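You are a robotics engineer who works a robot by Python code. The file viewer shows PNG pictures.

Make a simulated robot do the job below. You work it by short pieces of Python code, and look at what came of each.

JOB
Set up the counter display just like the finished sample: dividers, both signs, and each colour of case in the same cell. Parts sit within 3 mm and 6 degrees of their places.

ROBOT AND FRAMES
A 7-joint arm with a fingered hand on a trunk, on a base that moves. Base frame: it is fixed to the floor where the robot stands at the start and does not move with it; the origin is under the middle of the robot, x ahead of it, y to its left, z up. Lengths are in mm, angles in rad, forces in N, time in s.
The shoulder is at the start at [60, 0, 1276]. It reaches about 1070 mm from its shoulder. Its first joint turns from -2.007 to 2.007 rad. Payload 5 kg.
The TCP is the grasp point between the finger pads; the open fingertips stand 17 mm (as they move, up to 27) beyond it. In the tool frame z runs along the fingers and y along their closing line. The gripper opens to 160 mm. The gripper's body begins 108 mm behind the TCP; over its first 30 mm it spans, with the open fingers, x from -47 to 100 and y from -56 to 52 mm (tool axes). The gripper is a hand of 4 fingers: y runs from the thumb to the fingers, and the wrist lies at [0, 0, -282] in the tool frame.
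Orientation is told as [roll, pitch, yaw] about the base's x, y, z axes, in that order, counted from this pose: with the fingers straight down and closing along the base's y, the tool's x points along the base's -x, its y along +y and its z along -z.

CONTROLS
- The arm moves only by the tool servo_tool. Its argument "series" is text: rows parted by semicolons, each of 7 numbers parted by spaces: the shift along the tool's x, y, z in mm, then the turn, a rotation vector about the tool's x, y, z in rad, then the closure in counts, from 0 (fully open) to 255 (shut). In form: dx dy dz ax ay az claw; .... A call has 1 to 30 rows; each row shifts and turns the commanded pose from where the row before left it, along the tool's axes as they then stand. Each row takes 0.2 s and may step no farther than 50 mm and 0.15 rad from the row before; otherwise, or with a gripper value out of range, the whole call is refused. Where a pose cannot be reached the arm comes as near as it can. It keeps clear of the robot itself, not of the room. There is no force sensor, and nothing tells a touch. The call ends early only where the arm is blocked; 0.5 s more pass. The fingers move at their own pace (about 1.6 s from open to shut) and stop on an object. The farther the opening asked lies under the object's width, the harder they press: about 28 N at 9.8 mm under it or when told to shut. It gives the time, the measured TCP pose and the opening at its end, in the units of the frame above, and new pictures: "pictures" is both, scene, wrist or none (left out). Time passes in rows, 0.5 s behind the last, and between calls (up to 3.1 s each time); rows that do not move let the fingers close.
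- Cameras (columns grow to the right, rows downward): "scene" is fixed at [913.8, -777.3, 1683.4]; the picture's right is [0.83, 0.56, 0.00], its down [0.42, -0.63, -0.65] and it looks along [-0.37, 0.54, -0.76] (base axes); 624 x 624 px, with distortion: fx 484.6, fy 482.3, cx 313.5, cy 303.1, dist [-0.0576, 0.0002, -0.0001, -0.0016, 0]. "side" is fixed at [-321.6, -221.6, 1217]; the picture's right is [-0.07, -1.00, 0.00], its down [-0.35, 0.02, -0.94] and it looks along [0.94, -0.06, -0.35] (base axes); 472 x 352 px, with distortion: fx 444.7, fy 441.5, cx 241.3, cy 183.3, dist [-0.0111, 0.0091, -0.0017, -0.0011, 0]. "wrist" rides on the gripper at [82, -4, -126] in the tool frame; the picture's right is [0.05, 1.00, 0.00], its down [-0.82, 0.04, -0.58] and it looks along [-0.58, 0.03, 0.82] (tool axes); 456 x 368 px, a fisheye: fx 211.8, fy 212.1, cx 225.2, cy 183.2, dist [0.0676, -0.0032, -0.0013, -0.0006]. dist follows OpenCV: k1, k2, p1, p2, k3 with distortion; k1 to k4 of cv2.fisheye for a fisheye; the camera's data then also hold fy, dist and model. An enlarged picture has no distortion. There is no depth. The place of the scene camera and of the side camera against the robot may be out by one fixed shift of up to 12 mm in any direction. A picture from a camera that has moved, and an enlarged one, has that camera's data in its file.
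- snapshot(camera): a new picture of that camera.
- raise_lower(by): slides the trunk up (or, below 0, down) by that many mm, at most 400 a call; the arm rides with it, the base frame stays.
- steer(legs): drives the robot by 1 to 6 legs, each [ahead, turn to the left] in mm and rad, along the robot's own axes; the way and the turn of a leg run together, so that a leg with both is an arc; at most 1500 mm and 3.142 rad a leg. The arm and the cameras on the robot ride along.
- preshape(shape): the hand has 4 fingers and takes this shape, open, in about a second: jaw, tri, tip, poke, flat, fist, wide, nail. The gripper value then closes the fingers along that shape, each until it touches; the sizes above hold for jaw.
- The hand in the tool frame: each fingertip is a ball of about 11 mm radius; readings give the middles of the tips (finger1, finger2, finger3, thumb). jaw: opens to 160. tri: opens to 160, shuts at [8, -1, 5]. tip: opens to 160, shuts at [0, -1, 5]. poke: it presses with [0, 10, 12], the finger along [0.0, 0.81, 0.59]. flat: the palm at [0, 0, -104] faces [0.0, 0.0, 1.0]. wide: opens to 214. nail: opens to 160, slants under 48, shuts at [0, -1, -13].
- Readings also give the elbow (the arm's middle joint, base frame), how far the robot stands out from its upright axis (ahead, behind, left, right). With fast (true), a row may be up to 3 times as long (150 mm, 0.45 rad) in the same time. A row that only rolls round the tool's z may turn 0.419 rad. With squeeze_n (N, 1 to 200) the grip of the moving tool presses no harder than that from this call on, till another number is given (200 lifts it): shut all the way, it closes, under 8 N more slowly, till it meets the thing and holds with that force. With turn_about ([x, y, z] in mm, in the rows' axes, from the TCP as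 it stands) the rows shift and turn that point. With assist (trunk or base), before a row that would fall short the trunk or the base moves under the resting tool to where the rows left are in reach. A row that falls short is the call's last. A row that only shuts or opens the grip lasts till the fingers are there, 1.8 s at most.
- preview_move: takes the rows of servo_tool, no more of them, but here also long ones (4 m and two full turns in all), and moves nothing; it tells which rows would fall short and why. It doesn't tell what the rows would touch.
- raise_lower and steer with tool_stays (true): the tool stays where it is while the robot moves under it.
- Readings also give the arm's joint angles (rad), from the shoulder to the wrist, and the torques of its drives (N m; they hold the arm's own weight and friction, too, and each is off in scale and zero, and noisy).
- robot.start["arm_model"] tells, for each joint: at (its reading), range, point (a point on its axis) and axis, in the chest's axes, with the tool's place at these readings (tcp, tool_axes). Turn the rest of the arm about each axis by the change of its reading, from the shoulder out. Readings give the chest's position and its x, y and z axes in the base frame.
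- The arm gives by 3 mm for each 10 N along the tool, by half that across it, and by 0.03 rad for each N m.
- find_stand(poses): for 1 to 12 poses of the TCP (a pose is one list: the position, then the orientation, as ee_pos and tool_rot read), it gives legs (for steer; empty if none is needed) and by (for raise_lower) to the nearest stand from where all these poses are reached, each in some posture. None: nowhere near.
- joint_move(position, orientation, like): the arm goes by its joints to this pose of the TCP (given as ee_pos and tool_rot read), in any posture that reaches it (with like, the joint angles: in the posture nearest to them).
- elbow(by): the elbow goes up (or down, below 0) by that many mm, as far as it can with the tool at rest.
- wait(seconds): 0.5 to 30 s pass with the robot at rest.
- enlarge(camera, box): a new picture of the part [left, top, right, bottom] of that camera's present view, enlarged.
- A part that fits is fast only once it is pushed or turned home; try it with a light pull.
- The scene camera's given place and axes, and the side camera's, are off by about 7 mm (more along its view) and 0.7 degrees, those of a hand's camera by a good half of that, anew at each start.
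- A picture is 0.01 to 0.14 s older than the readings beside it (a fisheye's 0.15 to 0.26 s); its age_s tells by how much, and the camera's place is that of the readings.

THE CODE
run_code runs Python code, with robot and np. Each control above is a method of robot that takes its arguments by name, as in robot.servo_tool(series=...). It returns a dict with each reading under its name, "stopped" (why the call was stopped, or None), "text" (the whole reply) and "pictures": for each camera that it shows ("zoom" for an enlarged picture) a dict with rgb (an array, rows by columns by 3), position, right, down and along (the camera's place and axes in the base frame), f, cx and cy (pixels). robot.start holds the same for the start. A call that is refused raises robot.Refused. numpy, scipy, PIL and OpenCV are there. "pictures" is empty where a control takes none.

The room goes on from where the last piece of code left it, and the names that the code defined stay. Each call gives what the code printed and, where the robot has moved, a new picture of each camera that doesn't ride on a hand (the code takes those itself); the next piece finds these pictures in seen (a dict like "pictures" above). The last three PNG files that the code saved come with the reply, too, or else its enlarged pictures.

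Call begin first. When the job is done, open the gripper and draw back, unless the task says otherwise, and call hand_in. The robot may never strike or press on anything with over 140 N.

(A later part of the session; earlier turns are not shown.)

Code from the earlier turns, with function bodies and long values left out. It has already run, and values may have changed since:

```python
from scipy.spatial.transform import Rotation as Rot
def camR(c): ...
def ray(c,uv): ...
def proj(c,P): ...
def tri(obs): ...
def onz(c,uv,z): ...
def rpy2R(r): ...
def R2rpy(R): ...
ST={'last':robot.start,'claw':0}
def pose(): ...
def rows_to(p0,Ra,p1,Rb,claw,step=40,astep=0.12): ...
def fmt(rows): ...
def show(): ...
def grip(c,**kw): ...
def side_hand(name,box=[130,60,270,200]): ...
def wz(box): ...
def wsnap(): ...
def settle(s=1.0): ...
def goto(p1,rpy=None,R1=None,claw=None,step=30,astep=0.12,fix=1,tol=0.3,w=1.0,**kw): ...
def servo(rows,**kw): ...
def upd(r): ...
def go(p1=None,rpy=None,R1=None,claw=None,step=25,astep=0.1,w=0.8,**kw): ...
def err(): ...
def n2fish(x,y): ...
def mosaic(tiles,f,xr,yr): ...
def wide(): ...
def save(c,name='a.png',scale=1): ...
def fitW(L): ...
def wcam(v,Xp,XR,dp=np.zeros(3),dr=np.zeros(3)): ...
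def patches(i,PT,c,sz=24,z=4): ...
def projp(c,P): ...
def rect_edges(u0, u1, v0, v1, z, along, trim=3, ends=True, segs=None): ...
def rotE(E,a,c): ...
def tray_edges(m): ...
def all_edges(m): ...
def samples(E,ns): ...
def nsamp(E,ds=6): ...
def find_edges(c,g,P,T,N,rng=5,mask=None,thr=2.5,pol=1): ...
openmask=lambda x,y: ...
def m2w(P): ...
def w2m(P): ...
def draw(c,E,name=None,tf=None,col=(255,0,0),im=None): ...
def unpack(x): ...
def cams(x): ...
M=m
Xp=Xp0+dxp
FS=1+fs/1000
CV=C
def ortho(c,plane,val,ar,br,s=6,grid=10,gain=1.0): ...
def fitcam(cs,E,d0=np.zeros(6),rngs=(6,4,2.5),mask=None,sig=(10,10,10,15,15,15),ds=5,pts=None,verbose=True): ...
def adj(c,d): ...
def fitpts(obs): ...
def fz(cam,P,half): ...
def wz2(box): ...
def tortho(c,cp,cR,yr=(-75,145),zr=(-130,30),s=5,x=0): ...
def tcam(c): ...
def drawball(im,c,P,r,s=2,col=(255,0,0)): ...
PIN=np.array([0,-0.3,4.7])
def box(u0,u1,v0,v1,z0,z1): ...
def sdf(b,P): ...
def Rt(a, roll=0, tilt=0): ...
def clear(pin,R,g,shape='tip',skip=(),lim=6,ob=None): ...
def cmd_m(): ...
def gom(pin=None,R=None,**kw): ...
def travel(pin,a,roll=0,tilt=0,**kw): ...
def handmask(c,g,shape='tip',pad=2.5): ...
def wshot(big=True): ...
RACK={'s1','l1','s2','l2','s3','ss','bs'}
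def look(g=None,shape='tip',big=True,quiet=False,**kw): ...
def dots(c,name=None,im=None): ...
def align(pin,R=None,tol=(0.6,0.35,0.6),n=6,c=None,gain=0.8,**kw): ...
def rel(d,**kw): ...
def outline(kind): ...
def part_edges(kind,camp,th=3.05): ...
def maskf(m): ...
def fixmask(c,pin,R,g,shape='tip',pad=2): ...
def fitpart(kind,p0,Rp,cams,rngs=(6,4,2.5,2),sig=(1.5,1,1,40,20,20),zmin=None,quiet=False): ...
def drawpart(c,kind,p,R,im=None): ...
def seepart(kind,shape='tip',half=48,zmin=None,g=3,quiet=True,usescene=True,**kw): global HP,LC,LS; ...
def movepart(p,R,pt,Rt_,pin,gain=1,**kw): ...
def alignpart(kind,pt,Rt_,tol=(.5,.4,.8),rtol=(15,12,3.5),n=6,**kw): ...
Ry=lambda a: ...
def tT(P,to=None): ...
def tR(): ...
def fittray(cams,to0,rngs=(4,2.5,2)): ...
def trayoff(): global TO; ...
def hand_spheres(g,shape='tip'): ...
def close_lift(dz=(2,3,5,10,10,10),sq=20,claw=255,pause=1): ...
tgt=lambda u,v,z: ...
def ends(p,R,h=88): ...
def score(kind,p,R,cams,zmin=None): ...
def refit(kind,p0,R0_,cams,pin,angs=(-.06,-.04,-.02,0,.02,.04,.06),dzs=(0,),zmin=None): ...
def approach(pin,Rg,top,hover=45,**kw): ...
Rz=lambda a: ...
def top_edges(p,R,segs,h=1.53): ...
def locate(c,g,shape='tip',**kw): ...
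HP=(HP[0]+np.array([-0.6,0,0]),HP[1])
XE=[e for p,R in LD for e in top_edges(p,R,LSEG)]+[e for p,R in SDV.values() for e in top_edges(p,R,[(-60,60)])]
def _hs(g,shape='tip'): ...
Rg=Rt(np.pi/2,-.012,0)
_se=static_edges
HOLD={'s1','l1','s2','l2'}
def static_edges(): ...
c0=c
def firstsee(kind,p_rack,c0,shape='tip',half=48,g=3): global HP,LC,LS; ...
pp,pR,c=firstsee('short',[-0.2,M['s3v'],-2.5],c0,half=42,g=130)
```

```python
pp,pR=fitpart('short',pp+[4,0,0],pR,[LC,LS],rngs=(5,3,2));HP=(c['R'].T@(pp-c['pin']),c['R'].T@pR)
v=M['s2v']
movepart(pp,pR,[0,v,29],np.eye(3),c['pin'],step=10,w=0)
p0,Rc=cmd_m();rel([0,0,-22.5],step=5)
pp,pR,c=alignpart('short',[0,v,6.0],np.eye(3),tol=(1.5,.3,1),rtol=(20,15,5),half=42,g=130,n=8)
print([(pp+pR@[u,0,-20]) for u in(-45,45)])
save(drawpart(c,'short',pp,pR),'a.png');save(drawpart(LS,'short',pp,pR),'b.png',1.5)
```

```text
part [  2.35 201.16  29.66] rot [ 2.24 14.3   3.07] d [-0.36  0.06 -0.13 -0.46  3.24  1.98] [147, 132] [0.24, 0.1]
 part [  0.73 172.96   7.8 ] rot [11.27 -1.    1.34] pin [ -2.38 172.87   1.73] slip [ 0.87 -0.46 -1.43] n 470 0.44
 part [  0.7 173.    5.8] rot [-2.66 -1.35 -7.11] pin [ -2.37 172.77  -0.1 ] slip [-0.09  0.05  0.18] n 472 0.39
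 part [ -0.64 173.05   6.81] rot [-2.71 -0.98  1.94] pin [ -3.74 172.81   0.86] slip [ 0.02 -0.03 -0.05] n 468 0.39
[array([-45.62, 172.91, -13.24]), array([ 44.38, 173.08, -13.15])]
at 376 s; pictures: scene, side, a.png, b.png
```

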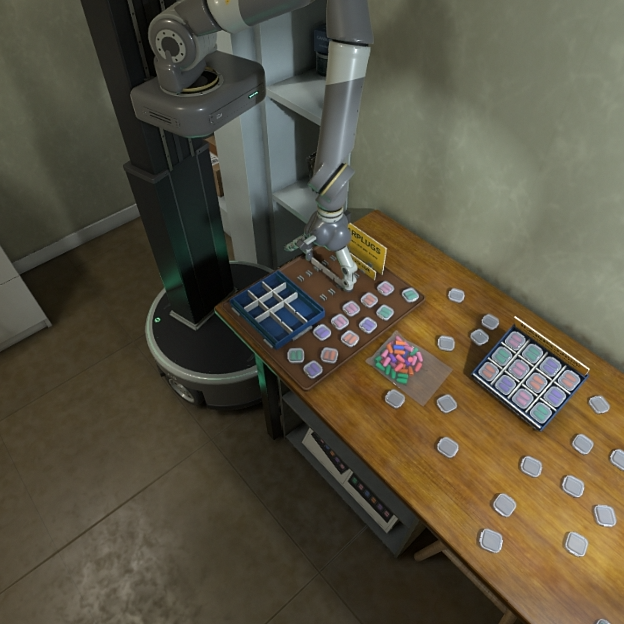

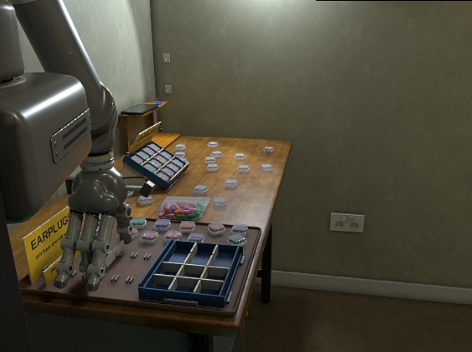

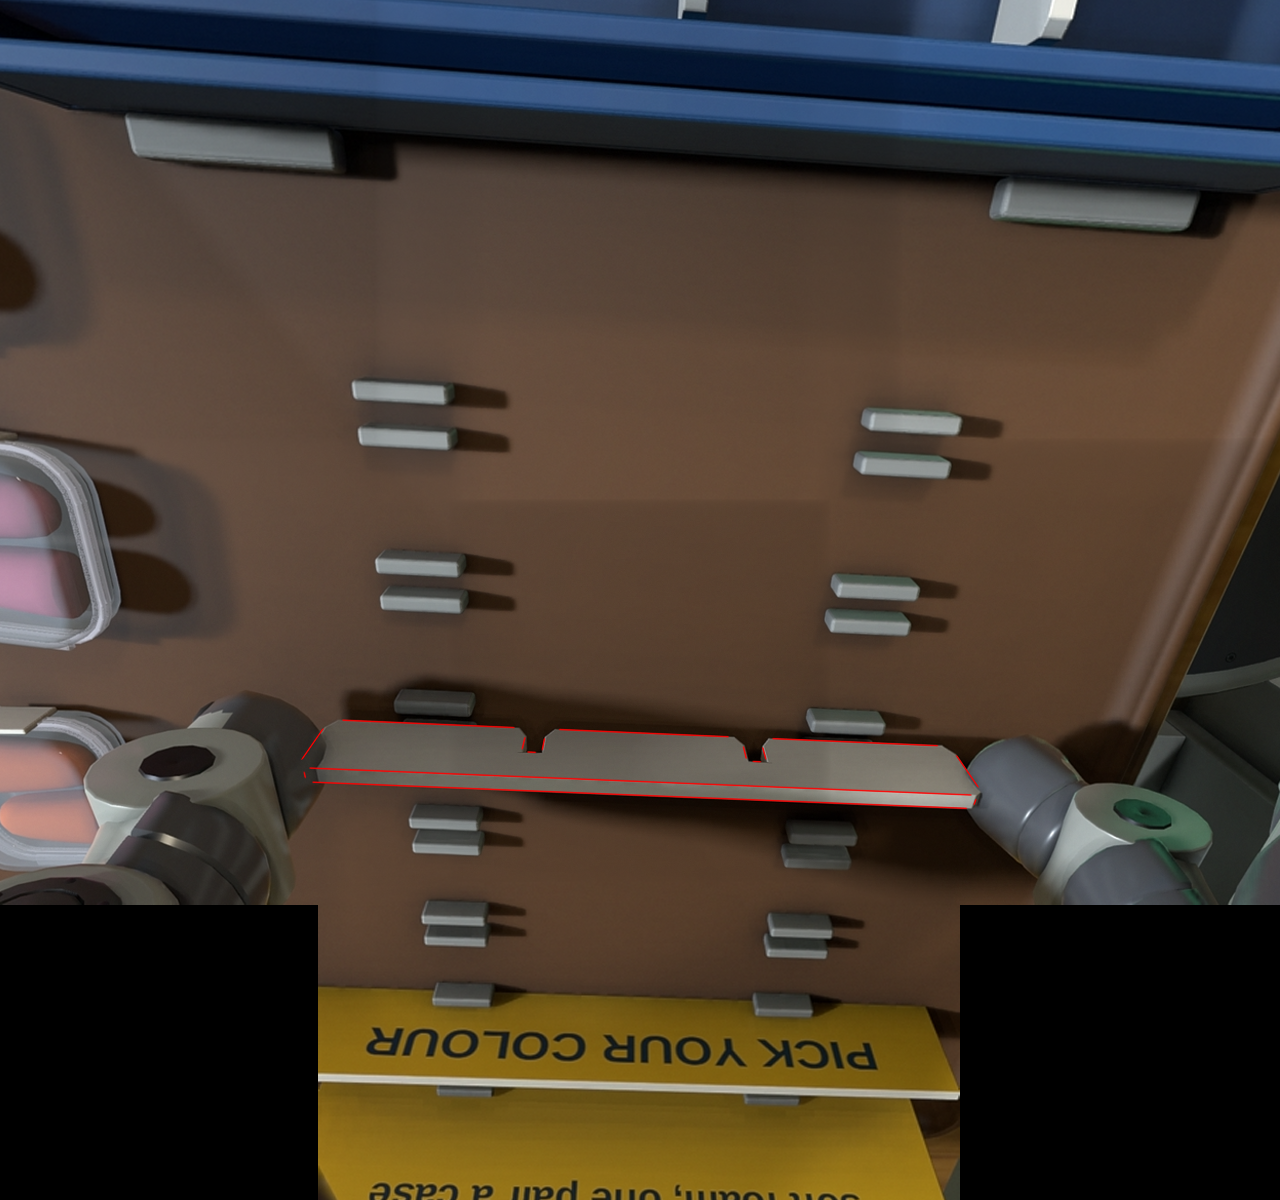

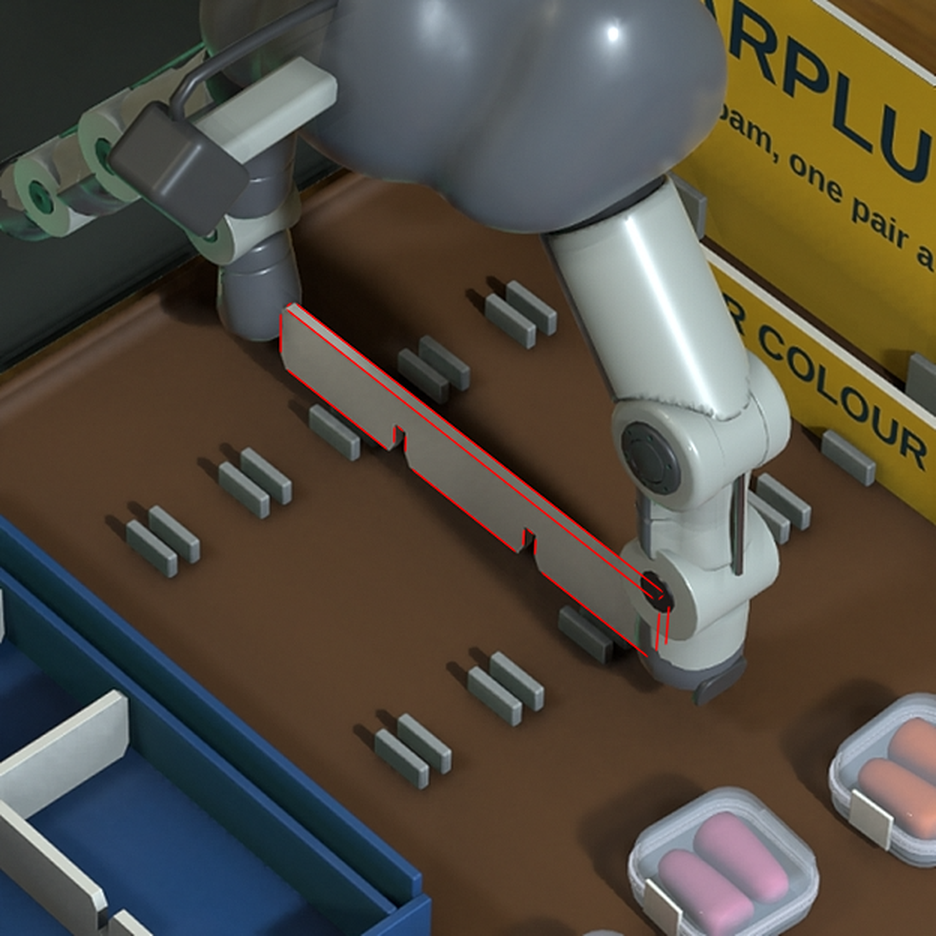

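```python
rel([0,0,-6],step=1.5);pp,pR,c=seepart('short',half=42,g=130,zmin=-15);print(cmd_m()[0],[(pp+pR@[u,0,-20]) for u in(-45,45)])
save(drawpart(c,'short',pp,pR)[600:950,250:1100],'a.png',1.5);save(drawpart(LS,'short',pp,pR),'b.png',1.5)
```

```text
part [ -0.76 172.42   0.84] rot [-7.36  0.55  4.21] pin [ -2.96 172.28  -5.51] slip [ 0.1   0.89 -0.41] n 440 0.33
[ -2.99 173.66  -4.92] [array([-45.77, 172.08, -19.13]), array([ 44.23, 172.46, -19.18])]
at 378 s; pictures: scene, side, a.png, b.png
```

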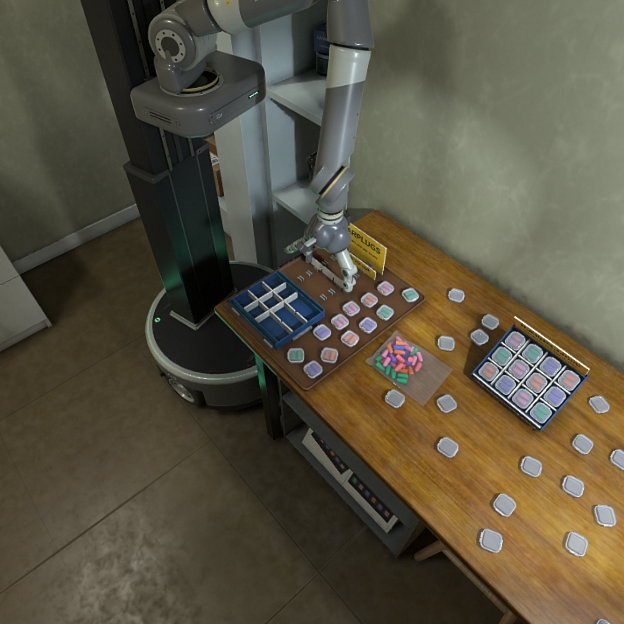

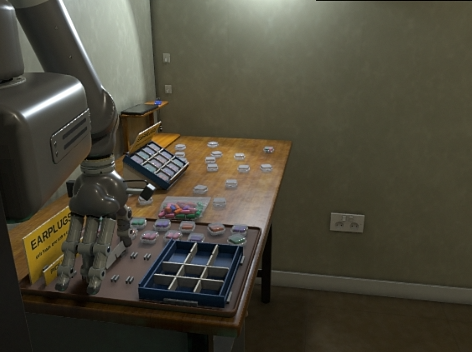

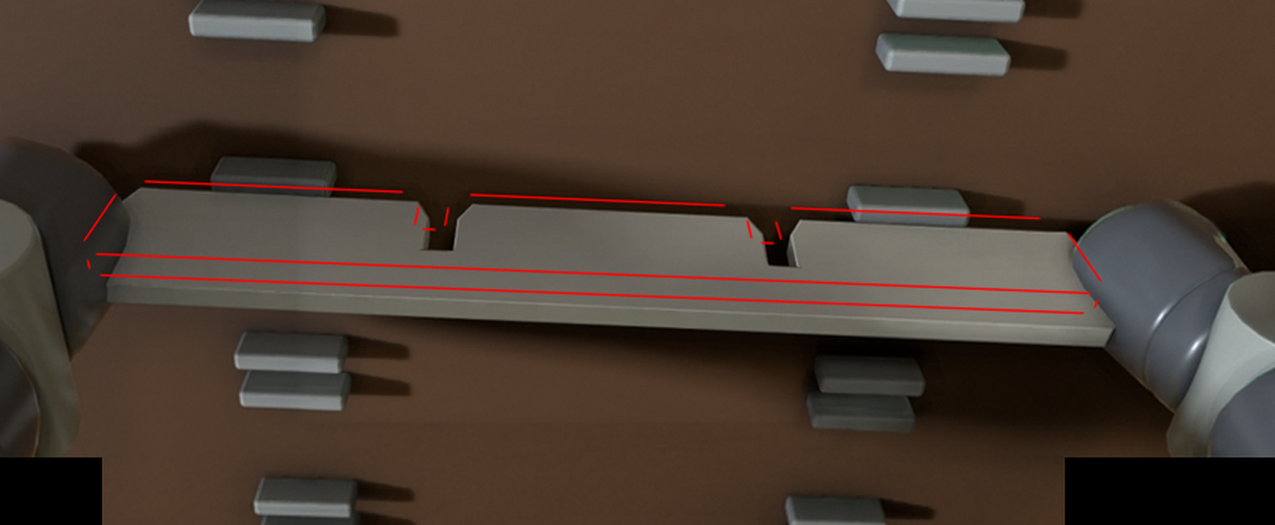

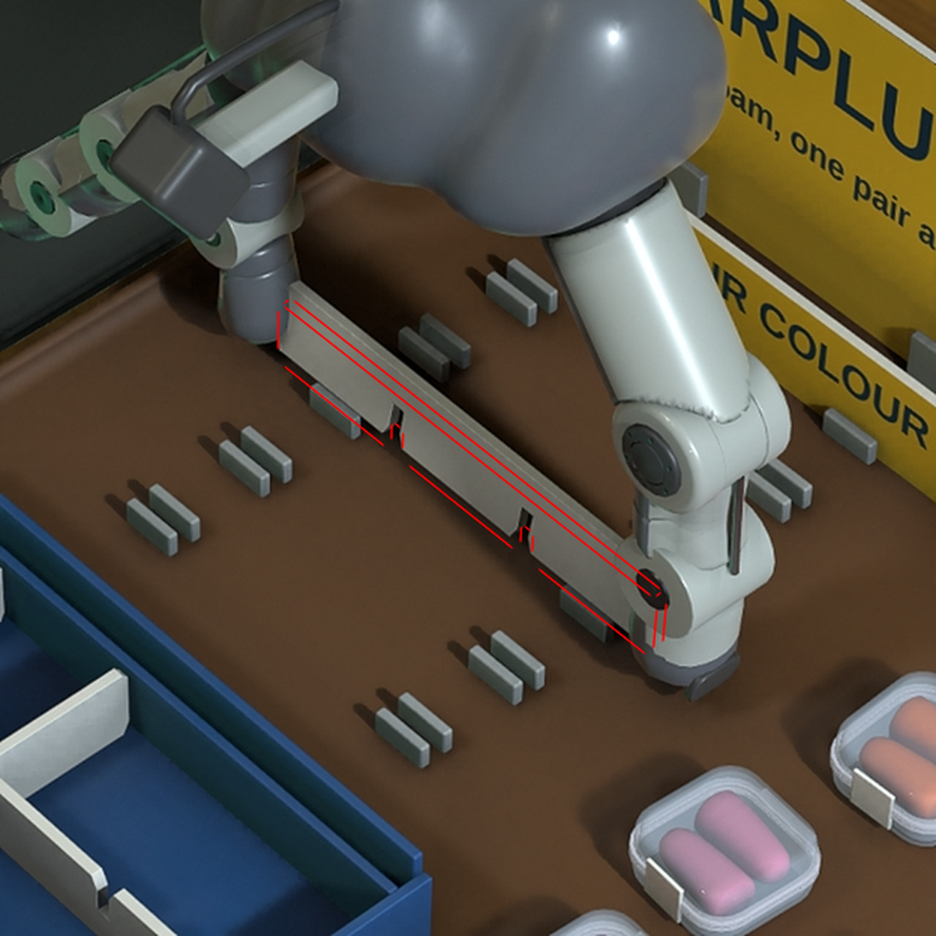

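```python
rel([0,0,5],step=1.5)
c=look(g=130);s=fz('scene',m2w([0,173,-5]),42);s['mask']=fixmask(s,c['pin'],c['R'],130)
sd=fz('side',m2w([-40,173,0]),40);save(sd,'c.png',2)
Rx=lambda a:Rot.from_euler('x',a).as_matrix()
def search(kind,p0,R0_,cams,dvs,dzs,rolls,zmin=None,dus=(0,)):
    L=[]
    for du in dus:
      for dv in dvs:
        for dz in dzs:
            for a in rolls:
                p=p0+R0_@[du,dv,dz];R=R0_@Rx(a);L.append((score(kind,p,R,cams,zmin),p,R))
    L.sort(key=lambda t:-t[0]);out=[]
    for s_,p,R in L[:6]:
        p,R=fitpart(kind,p,R,cams,rngs=(4,2.5,2),zmin=zmin,sig=(1,1,1,40,20,10),quiet=True);out.append((score(kind,p,R,cams,zmin),p,R))
    out.sort(key=lambda t:-t[0])
    for o in out[:3]: print('  ',round(o[0]),o[1],Rot.from_matrix(o[2]).as_euler('xyz')*1000)
    return out[0][1],out[0][2]
pp,pR=search('short',c['pin']+c['R']@HP[0],np.eye(3),[c,s],np.arange(-1,4,.7),np.arange(-1,4.1,1),(0,-.06,-.12,-.2))
HP=(c['R'].T@(pp-c['pin']),c['R'].T@pR);print(c['pin'],[(pp+pR@[u,0,-20]) for u in(-45,45)])
save(drawpart(c,'short',pp,pR)[600:950,250:1100],'a.png',1.5);save(drawpart(s,'short',pp,pR),'b.png',1.5)
```

```text
pin [ -3.16 171.67  -1.15] dev [-0.64 -1.9  -1.22  3.25  3.67 -2.2 ] n 472 med 0.43 sd [0.03 0.01 0.03] read [-0.43 -1.48 -0.84]
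   211 [ -2.52 175.22   8.37] [-221.48    1.79   -5.61]
   211 [ -2.52 175.22   8.38] [-221.38    1.77   -5.63]
   211 [ -2.52 175.25   8.33] [-221.69    1.87   -5.57]
[ -3.16 171.67  -1.15] [array([-47.58, 171.08, -11.06]), array([ 42.42, 170.58, -11.22])]
at 380 s; pictures: scene, side, c.png, a.png, b.png
```

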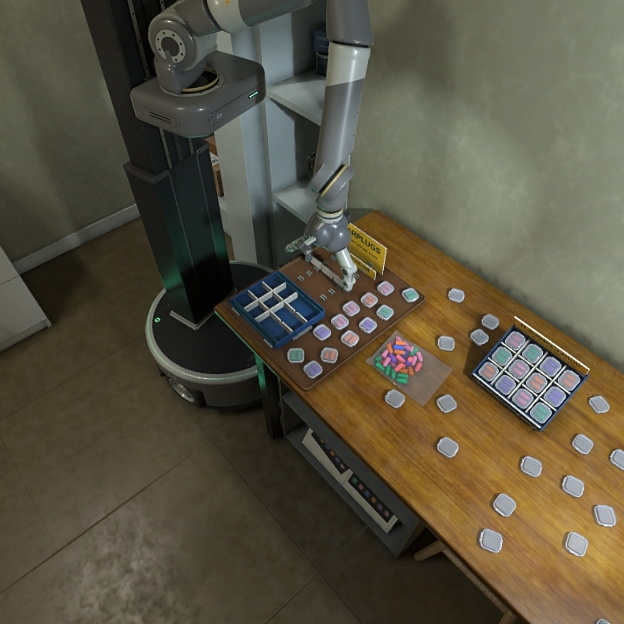

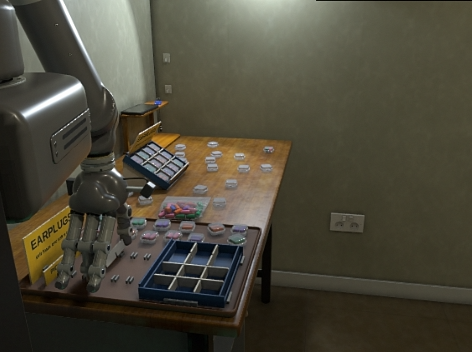

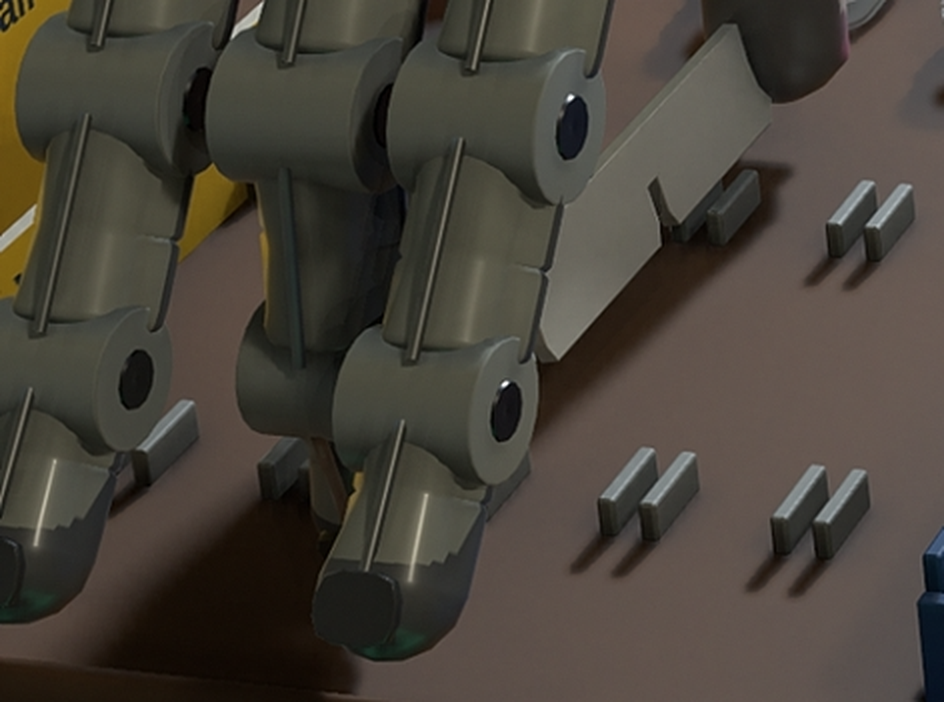

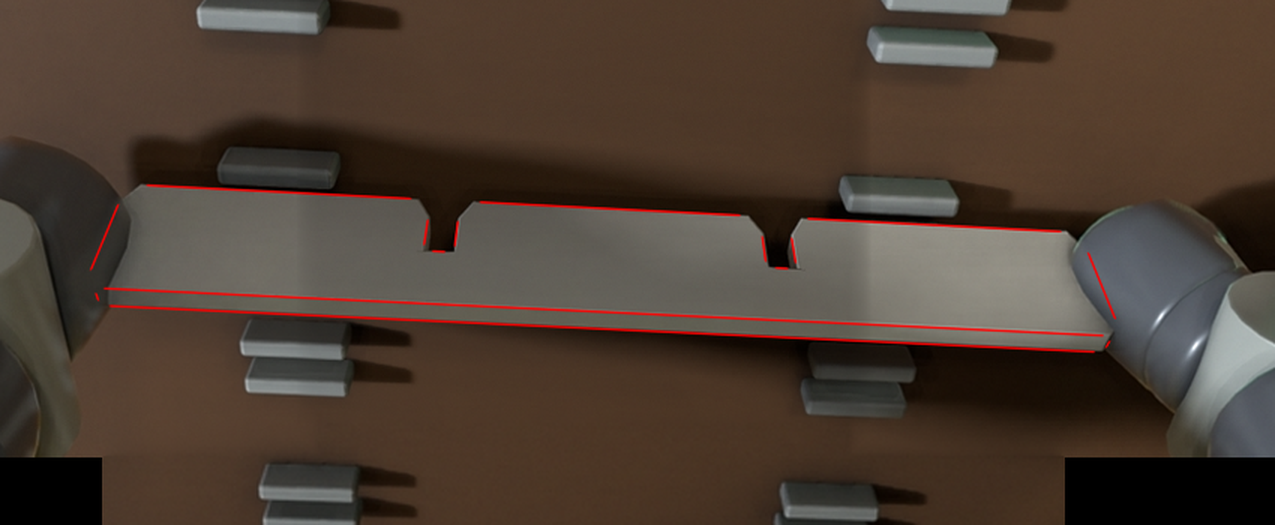

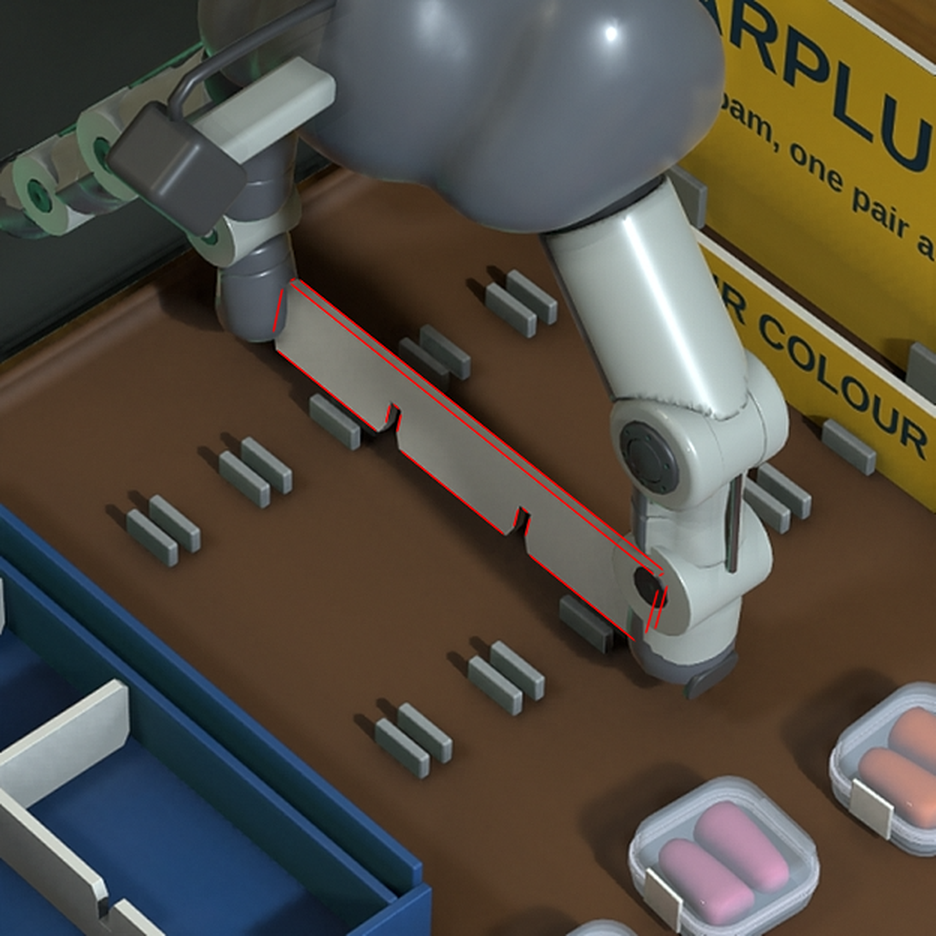

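```python
def rack_only():
    E=static_edges();return E[len(tray_edges(M)+XE):]
def see3(kind='short',g=130,zmin=None,sidec=(0,173,-5),half=42,E=None,shape='tip'):
    global HP,LC,LS,LSD
    c=look(g=g,quiet=True,E=E,shape=shape);p0=c['pin']+c['R']@HP[0];R0_=c['R']@HP[1]
    s=fz('scene',m2w(p0+[0,0,-10]),half);s['mask']=fixmask(s,c['pin'],c['R'],g,shape)
    sd=fz('side',m2w(p0+[20,0,-10]),39);sd['mask']=fixmask(sd,c['pin'],c['R'],g,shape,pad=3)
    p,R=fitpart(kind,p0,R0_,[c,s,sd],rngs=(5,3,2),sig=(.8,.8,.8,30,8,8),zmin=zmin,quiet=True);LC,LS,LSD=c,s,sd
    old=HP;HP=(c['R'].T@(p-c['pin']),c['R'].T@R);b=np.array([(p+R@[u,0,-20]) for u in(-45,45)])
    print(' part',p,'rot',Rot.from_matrix(R).as_euler('xyz')*1000,'pin',c['pin'],'slip',HP[0]-old[0],'bottom',b[:,1],b[:,2],'sc',round(score(kind,p,R,[c,s,sd],zmin)),'%.2f'%c['med'])
    return p,R,c,b
movepart(pp,pR,[-1,v,9],np.eye(3),c['pin'],astep=.05)
pp,pR,c,b=see3(E=rack_only())
save(drawpart(c,'short',pp,pR)[600:950,250:1100],'a.png',1.5);save(drawpart(LS,'short',pp,pR),'b.png',1.5);save(drawpart(LSD,'short',pp,pR),'c.png',2)
```

```text
part [ -1.13 174.39   7.82] rot [ 0.03 -3.49 -6.23] pin [ -1.26 172.12  -1.11] slip [-0.64  0.48  1.32] bottom [174.67 174.11] [-12.34 -12.03] sc 171 0.36
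at 382 s; pictures: scene, side, a.png, b.png, c.png
```

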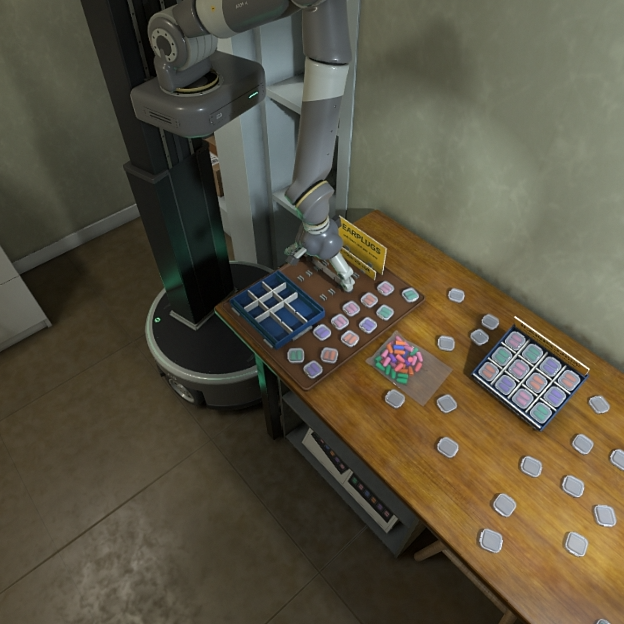

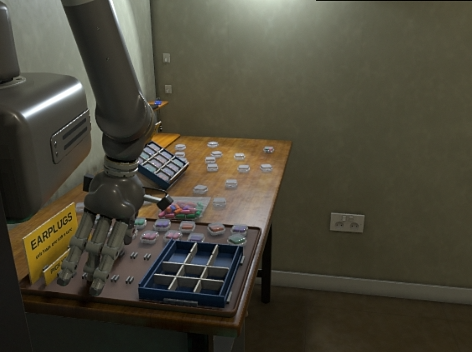

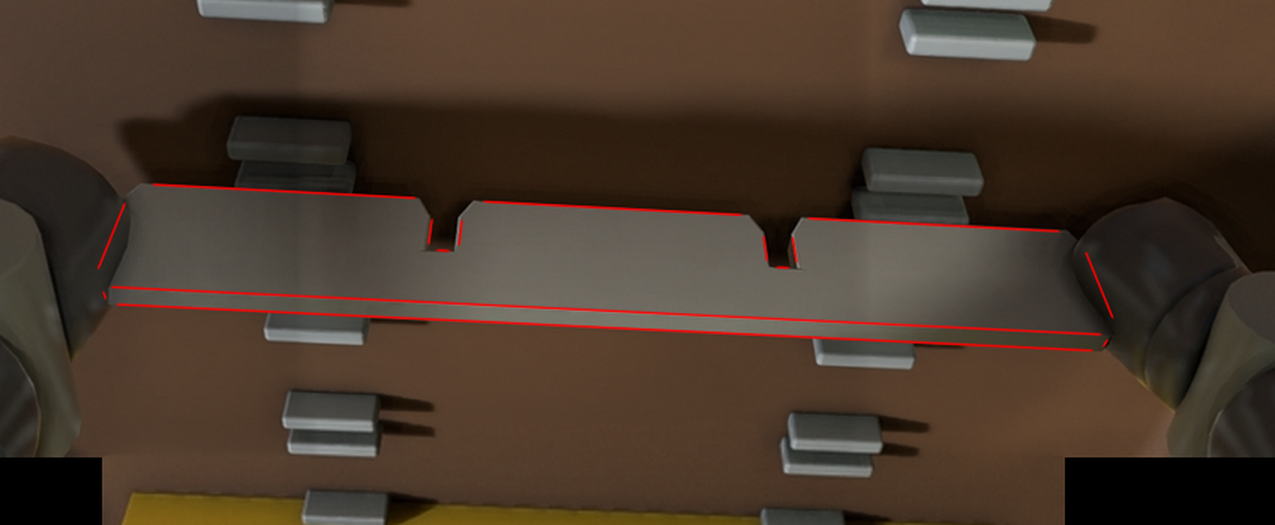

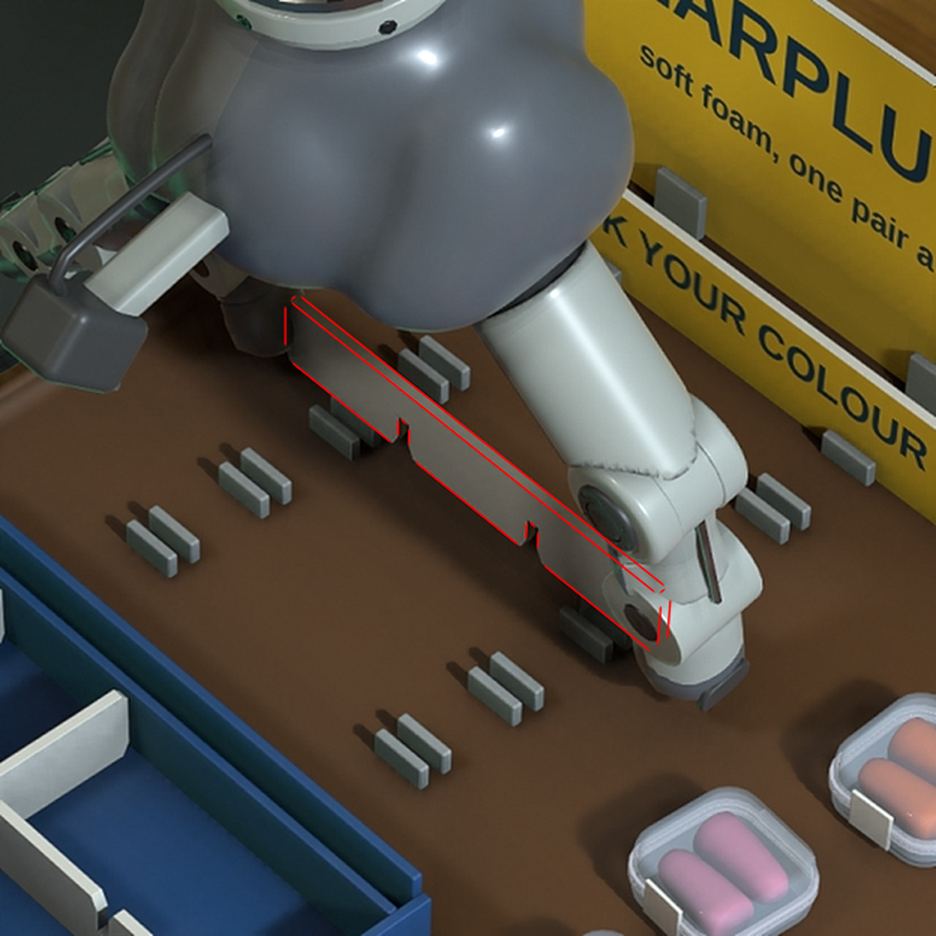

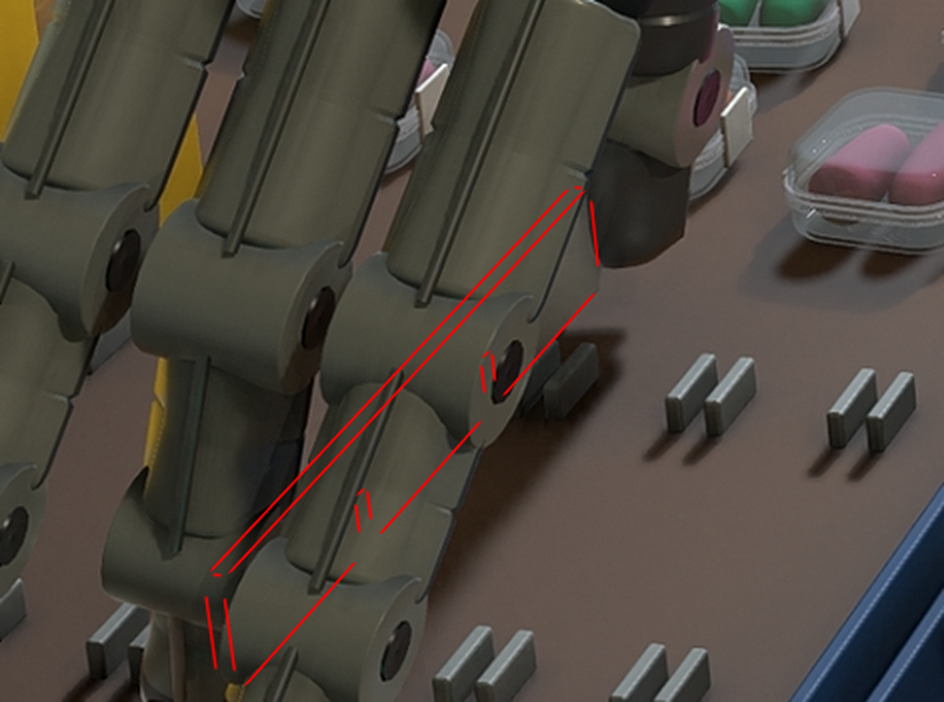

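```python
def veff(p,R,c):
    cp=w2m(c['position']);o=[]
    for u in(-45,45):
        q=p+R@[u,-1.5,-20];q=cp+(q-cp)*(-16.5-cp[2])/(q[2]-cp[2]);o.append(q[1]+1.5-v)
    return np.array(o)
def step_to(h,n=6,tol=.3):
    global pp,pR,c,b
    for i in range(n):
        ve=veff(pp,pR,c);hb=b[:,2].mean()+16.5;dv=b[:,1].mean()-v
        print('   veff',ve,'h %.2f dv %.2f'%(hb,dv))
        tv=-0.5*h if h<1.2 else 0
        if abs(dv-tv)<tol and abs(hb-h)<.55 and abs(b[1,1]-b[0,1])<.45: return True
        yaw=-(b[1,1]-b[0,1])/90;p0,Rc=cmd_m();g_=.8 if i==0 else .55
        gom(p0+g_*np.array([0,tv-dv,h-hb]),Rz(yaw*g_ if abs(yaw)>.003 else 0)@Rc,w=.6,step=1.5)
        pp,pR,c,b=see3(E=rack_only())
    return False
print(step_to(1.8,3));print(step_to(.7,8))
save(drawpart(c,'short',pp,pR)[600:950,250:1100],'a.png',1.5);save(LS,'b.png',1.5)
```

```text
veff [5.23 4.92] h 4.32 dv 1.43
 part [ -2.14 173.42   5.01] rot [-1.86 -6.38  0.28] pin [ -2.17 171.18  -3.96] slip [ 0.02  0.08 -0.06] bottom [173.37 173.39] [-15.27 -14.7 ] sc 168 0.35
   veff [1.44 1.96] h 1.51 dv 0.42
 part [ -1.26 172.87   4.79] rot [-3.23 -4.66  1.48] pin [ -1.3  170.48  -4.04] slip [-0.12 -0.02  0.18] bottom [172.74 172.88] [-15.42 -15.  ] sc 171 0.39
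   veff [0.7  1.19] h 1.29 dv -0.15
True
   veff [0.7  1.19] h 1.29 dv -0.15
 part [ -1.27 172.79   4.94] rot [-2.91 -4.74  1.41] pin [ -1.33 170.53  -4.01] slip [ 0.1  -0.01 -0.15] bottom [172.67 172.8 ] [-15.28 -14.85] sc 174 0.42
   veff [0.75 1.24] h 1.44 dv -0.22
 part [ -1.27 172.79   4.95] rot [-2.9  -5.06  1.2 ] pin [ -1.32 170.53  -4.01] slip [ 0.01  0.   -0.01] bottom [172.67 172.78] [-15.27 -14.82] sc 172 0.39
   veff [0.75 1.25] h 1.45 dv -0.23
 part [ -1.89 173.31   5.1 ] rot [-1.96 -6.29  0.47] pin [ -2.06 171.3   -4.11] slip [ 0.18 -0.12 -0.29] bottom [173.25 173.29] [-15.19 -14.62] sc 171 0.39
   veff [1.4  1.92] h 1.60 dv 0.31
 part [ -1.83 172.16   4.62] rot [-4.27 -6.12  0.45] pin [ -1.86 169.81  -4.26] slip [-0.26  0.14  0.39] bottom [172.06 172.1 ] [-15.66 -15.11] sc 177 0.41
   veff [-0.19  0.32] h 1.12 dv -0.88
 part [ -1.84 172.11   4.76] rot [-3.76 -6.02  0.6 ] pin [ -1.88 169.89  -4.24] slip [ 0.09 -0.01 -0.14] bottom [172.01 172.07] [-15.51 -14.97] sc 177 0.42
   veff [-0.11  0.4 ] h 1.26 dv -0.92
 part [ -1.84 172.1    4.76] rot [-3.82 -6.13  0.44] pin [ -1.88 169.88  -4.25] slip [ 0.01  0.   -0.01] bottom [172.   172.04] [-15.52 -14.97] sc 178 0.40
   veff [-0.13  0.38] h 1.26 dv -0.94
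 part [ -1.1  172.9    4.63] rot [-4.38 -5.3   0.84] pin [ -1.15 170.68  -4.38] slip [-0.   -0.01 -0.01] bottom [172.77 172.85] [-15.61 -15.14] sc 175 0.38
   veff [0.56 1.05] h 1.13 dv -0.15
True
at 391 s; pictures: scene, side, a.png, b.png
```

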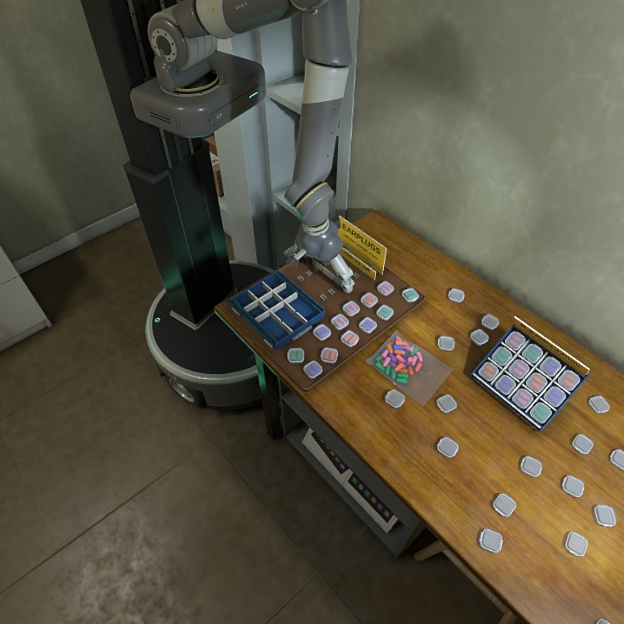

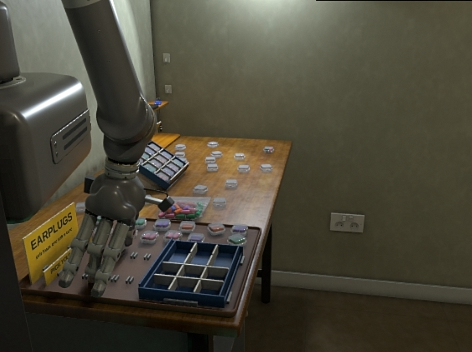

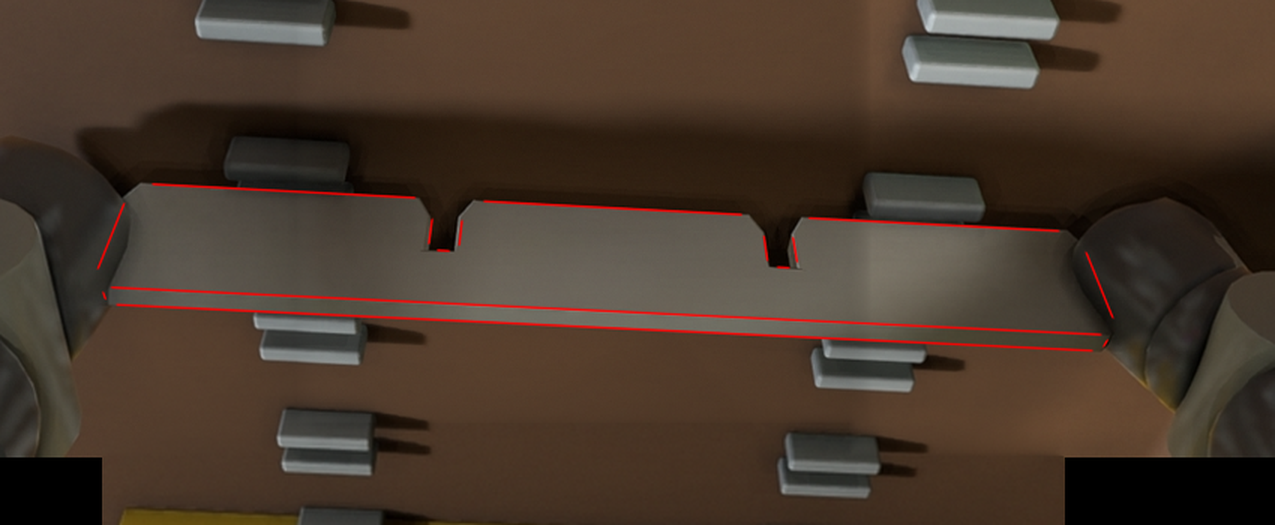

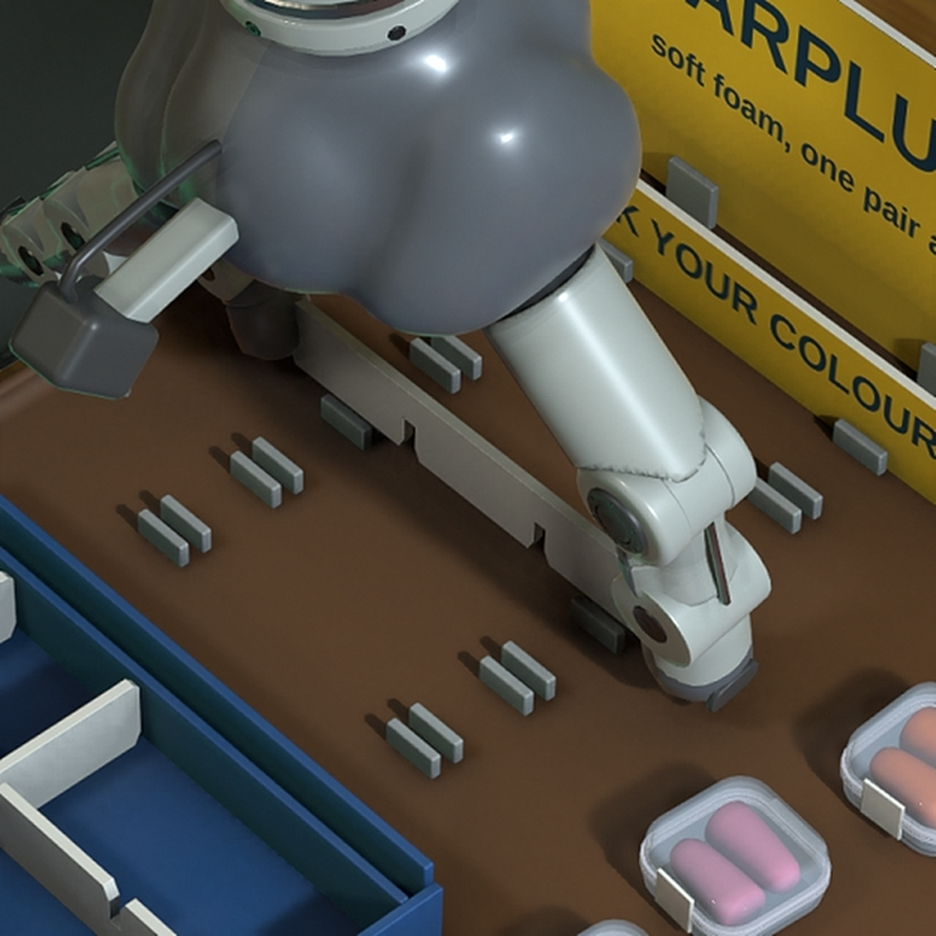

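```python
Href=HP;los=PIN-Xp;los/=np.linalg.norm(los);perp=np.cross([0,1,0],los)
for i in range(5):
    rel([0,0,-1.0],w=.6);pp,pR,c,b=see3(E=rack_only(),zmin=-14 if b[:,2].mean()<-15.8 else None)
    sl=(HP[0]-Href[0])@perp;print('   sideways slip %.2f'%sl,'rot',Rot.from_matrix(Href[1].T@HP[1]).as_rotvec()*1000)
    if abs(sl)>.45 or c['pin'][2]<-8.8: break
save(drawpart(c,'short',pp,pR)[600:950,250:1100],'a.png',1.5);save(LS,'b.png',1.5)
```

```text
part [ -1.05 173.16   3.81] rot [-18.    -3.01  -0.81] pin [ -1.13 170.7   -6.16] slip [-0.43 -0.04 -0.89] bottom [172.83 172.76] [-16.33 -16.06] sc 178 0.39
   sideways slip -0.82 rot [-13.75   2.13  -1.84]
at 392 s; pictures: scene, side, a.png, b.png
```

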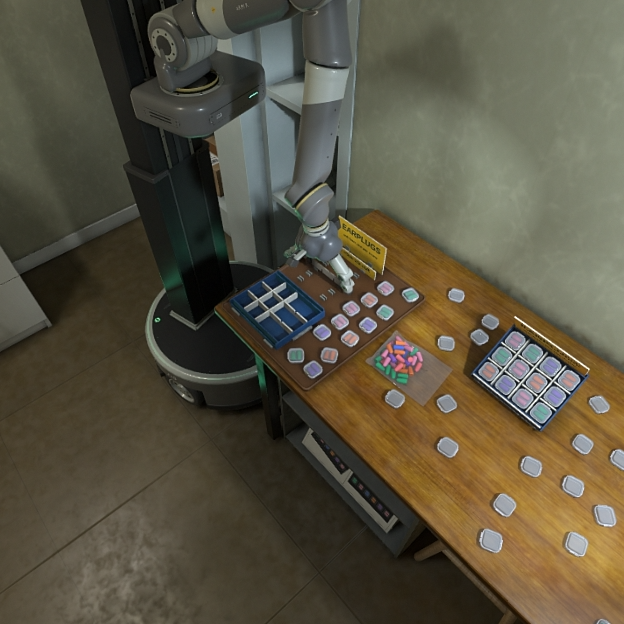

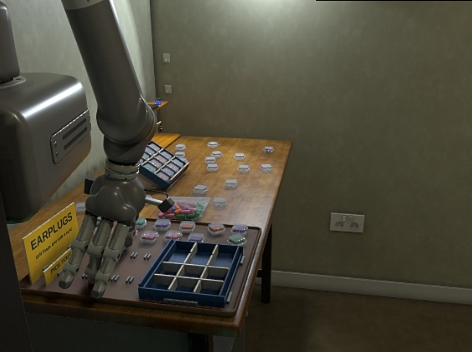

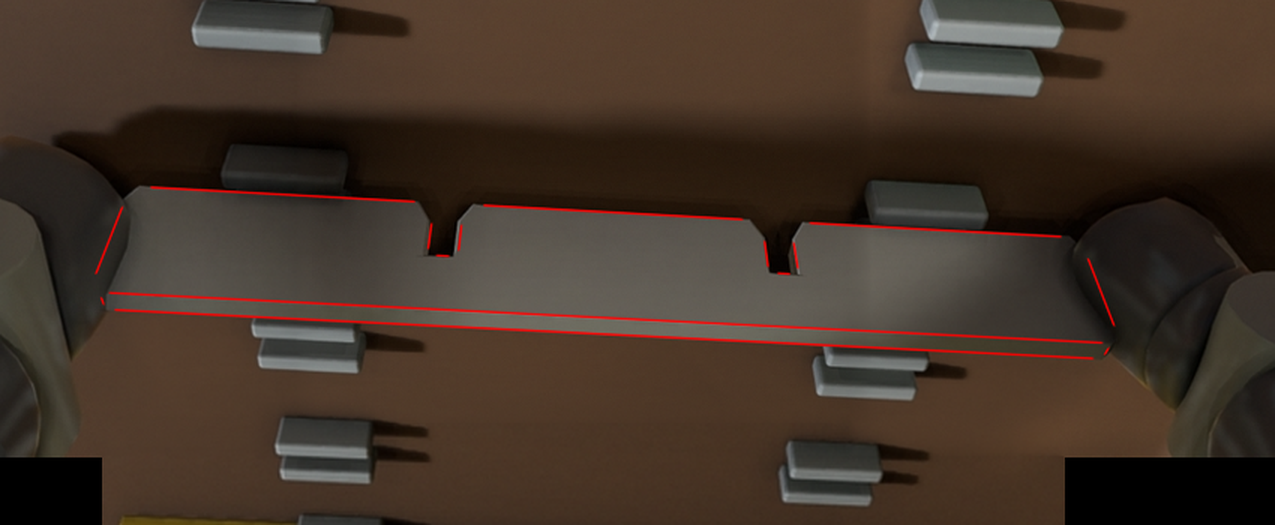

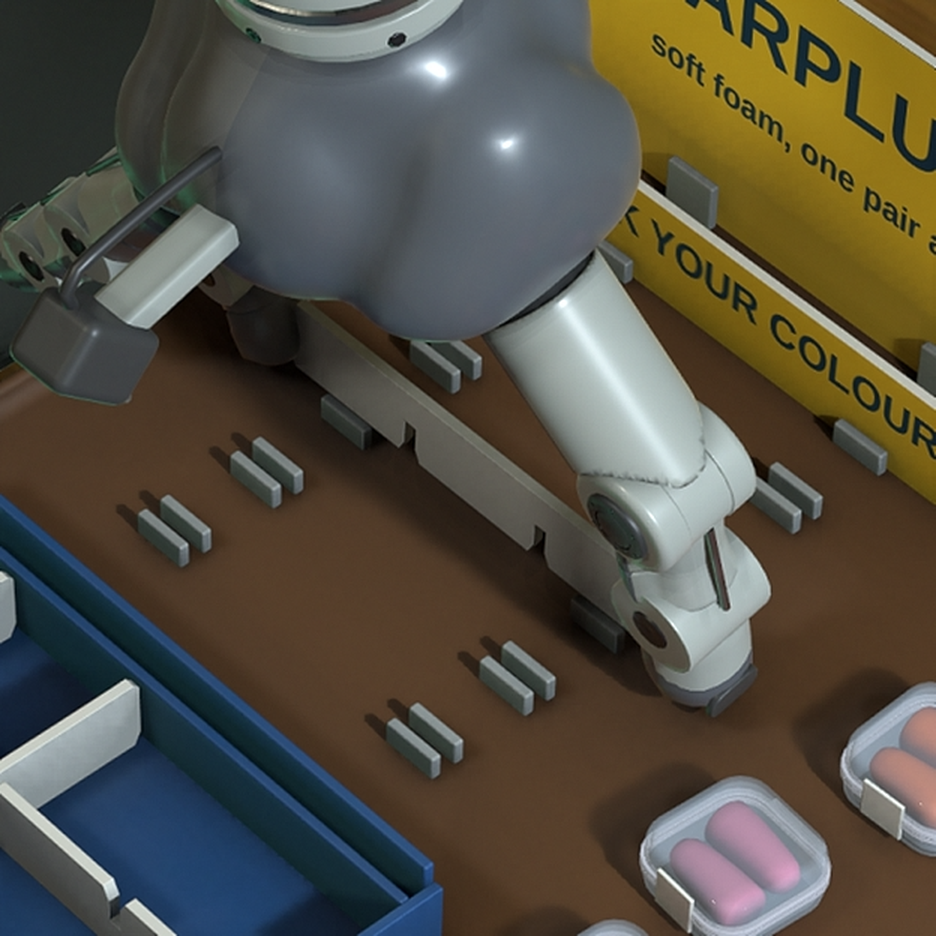

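```python
def wzoom_at(c,P,half=19):
    q=(m2w(P)-c['position'])@camR(c).T;x,y=n2fish(q[0]/q[2],q[1]/q[2]);z=wz([x-half,y-half,x+half,y+half])
    o=dict(c);o.update(rgb=z['rgb'],f=z['f']*FS,cx=z['cx'],cy=z['cy']);o.pop('mask',None);o.pop('g_',None);return o
def holders(c,name='a.png'):
    zs=[wzoom_at(c,[u,v,-16.5]) for u in(-44,44)]
    save(np.vstack([ortho(z,'z',-16.5,(u-14,u+14),(v-8,v+5),s=36,grid=1,gain=2.2) for z,u in zip(zs,(-44,44))]),name)
holders(c)
```

```text
at 392 s; pictures: a.png
```

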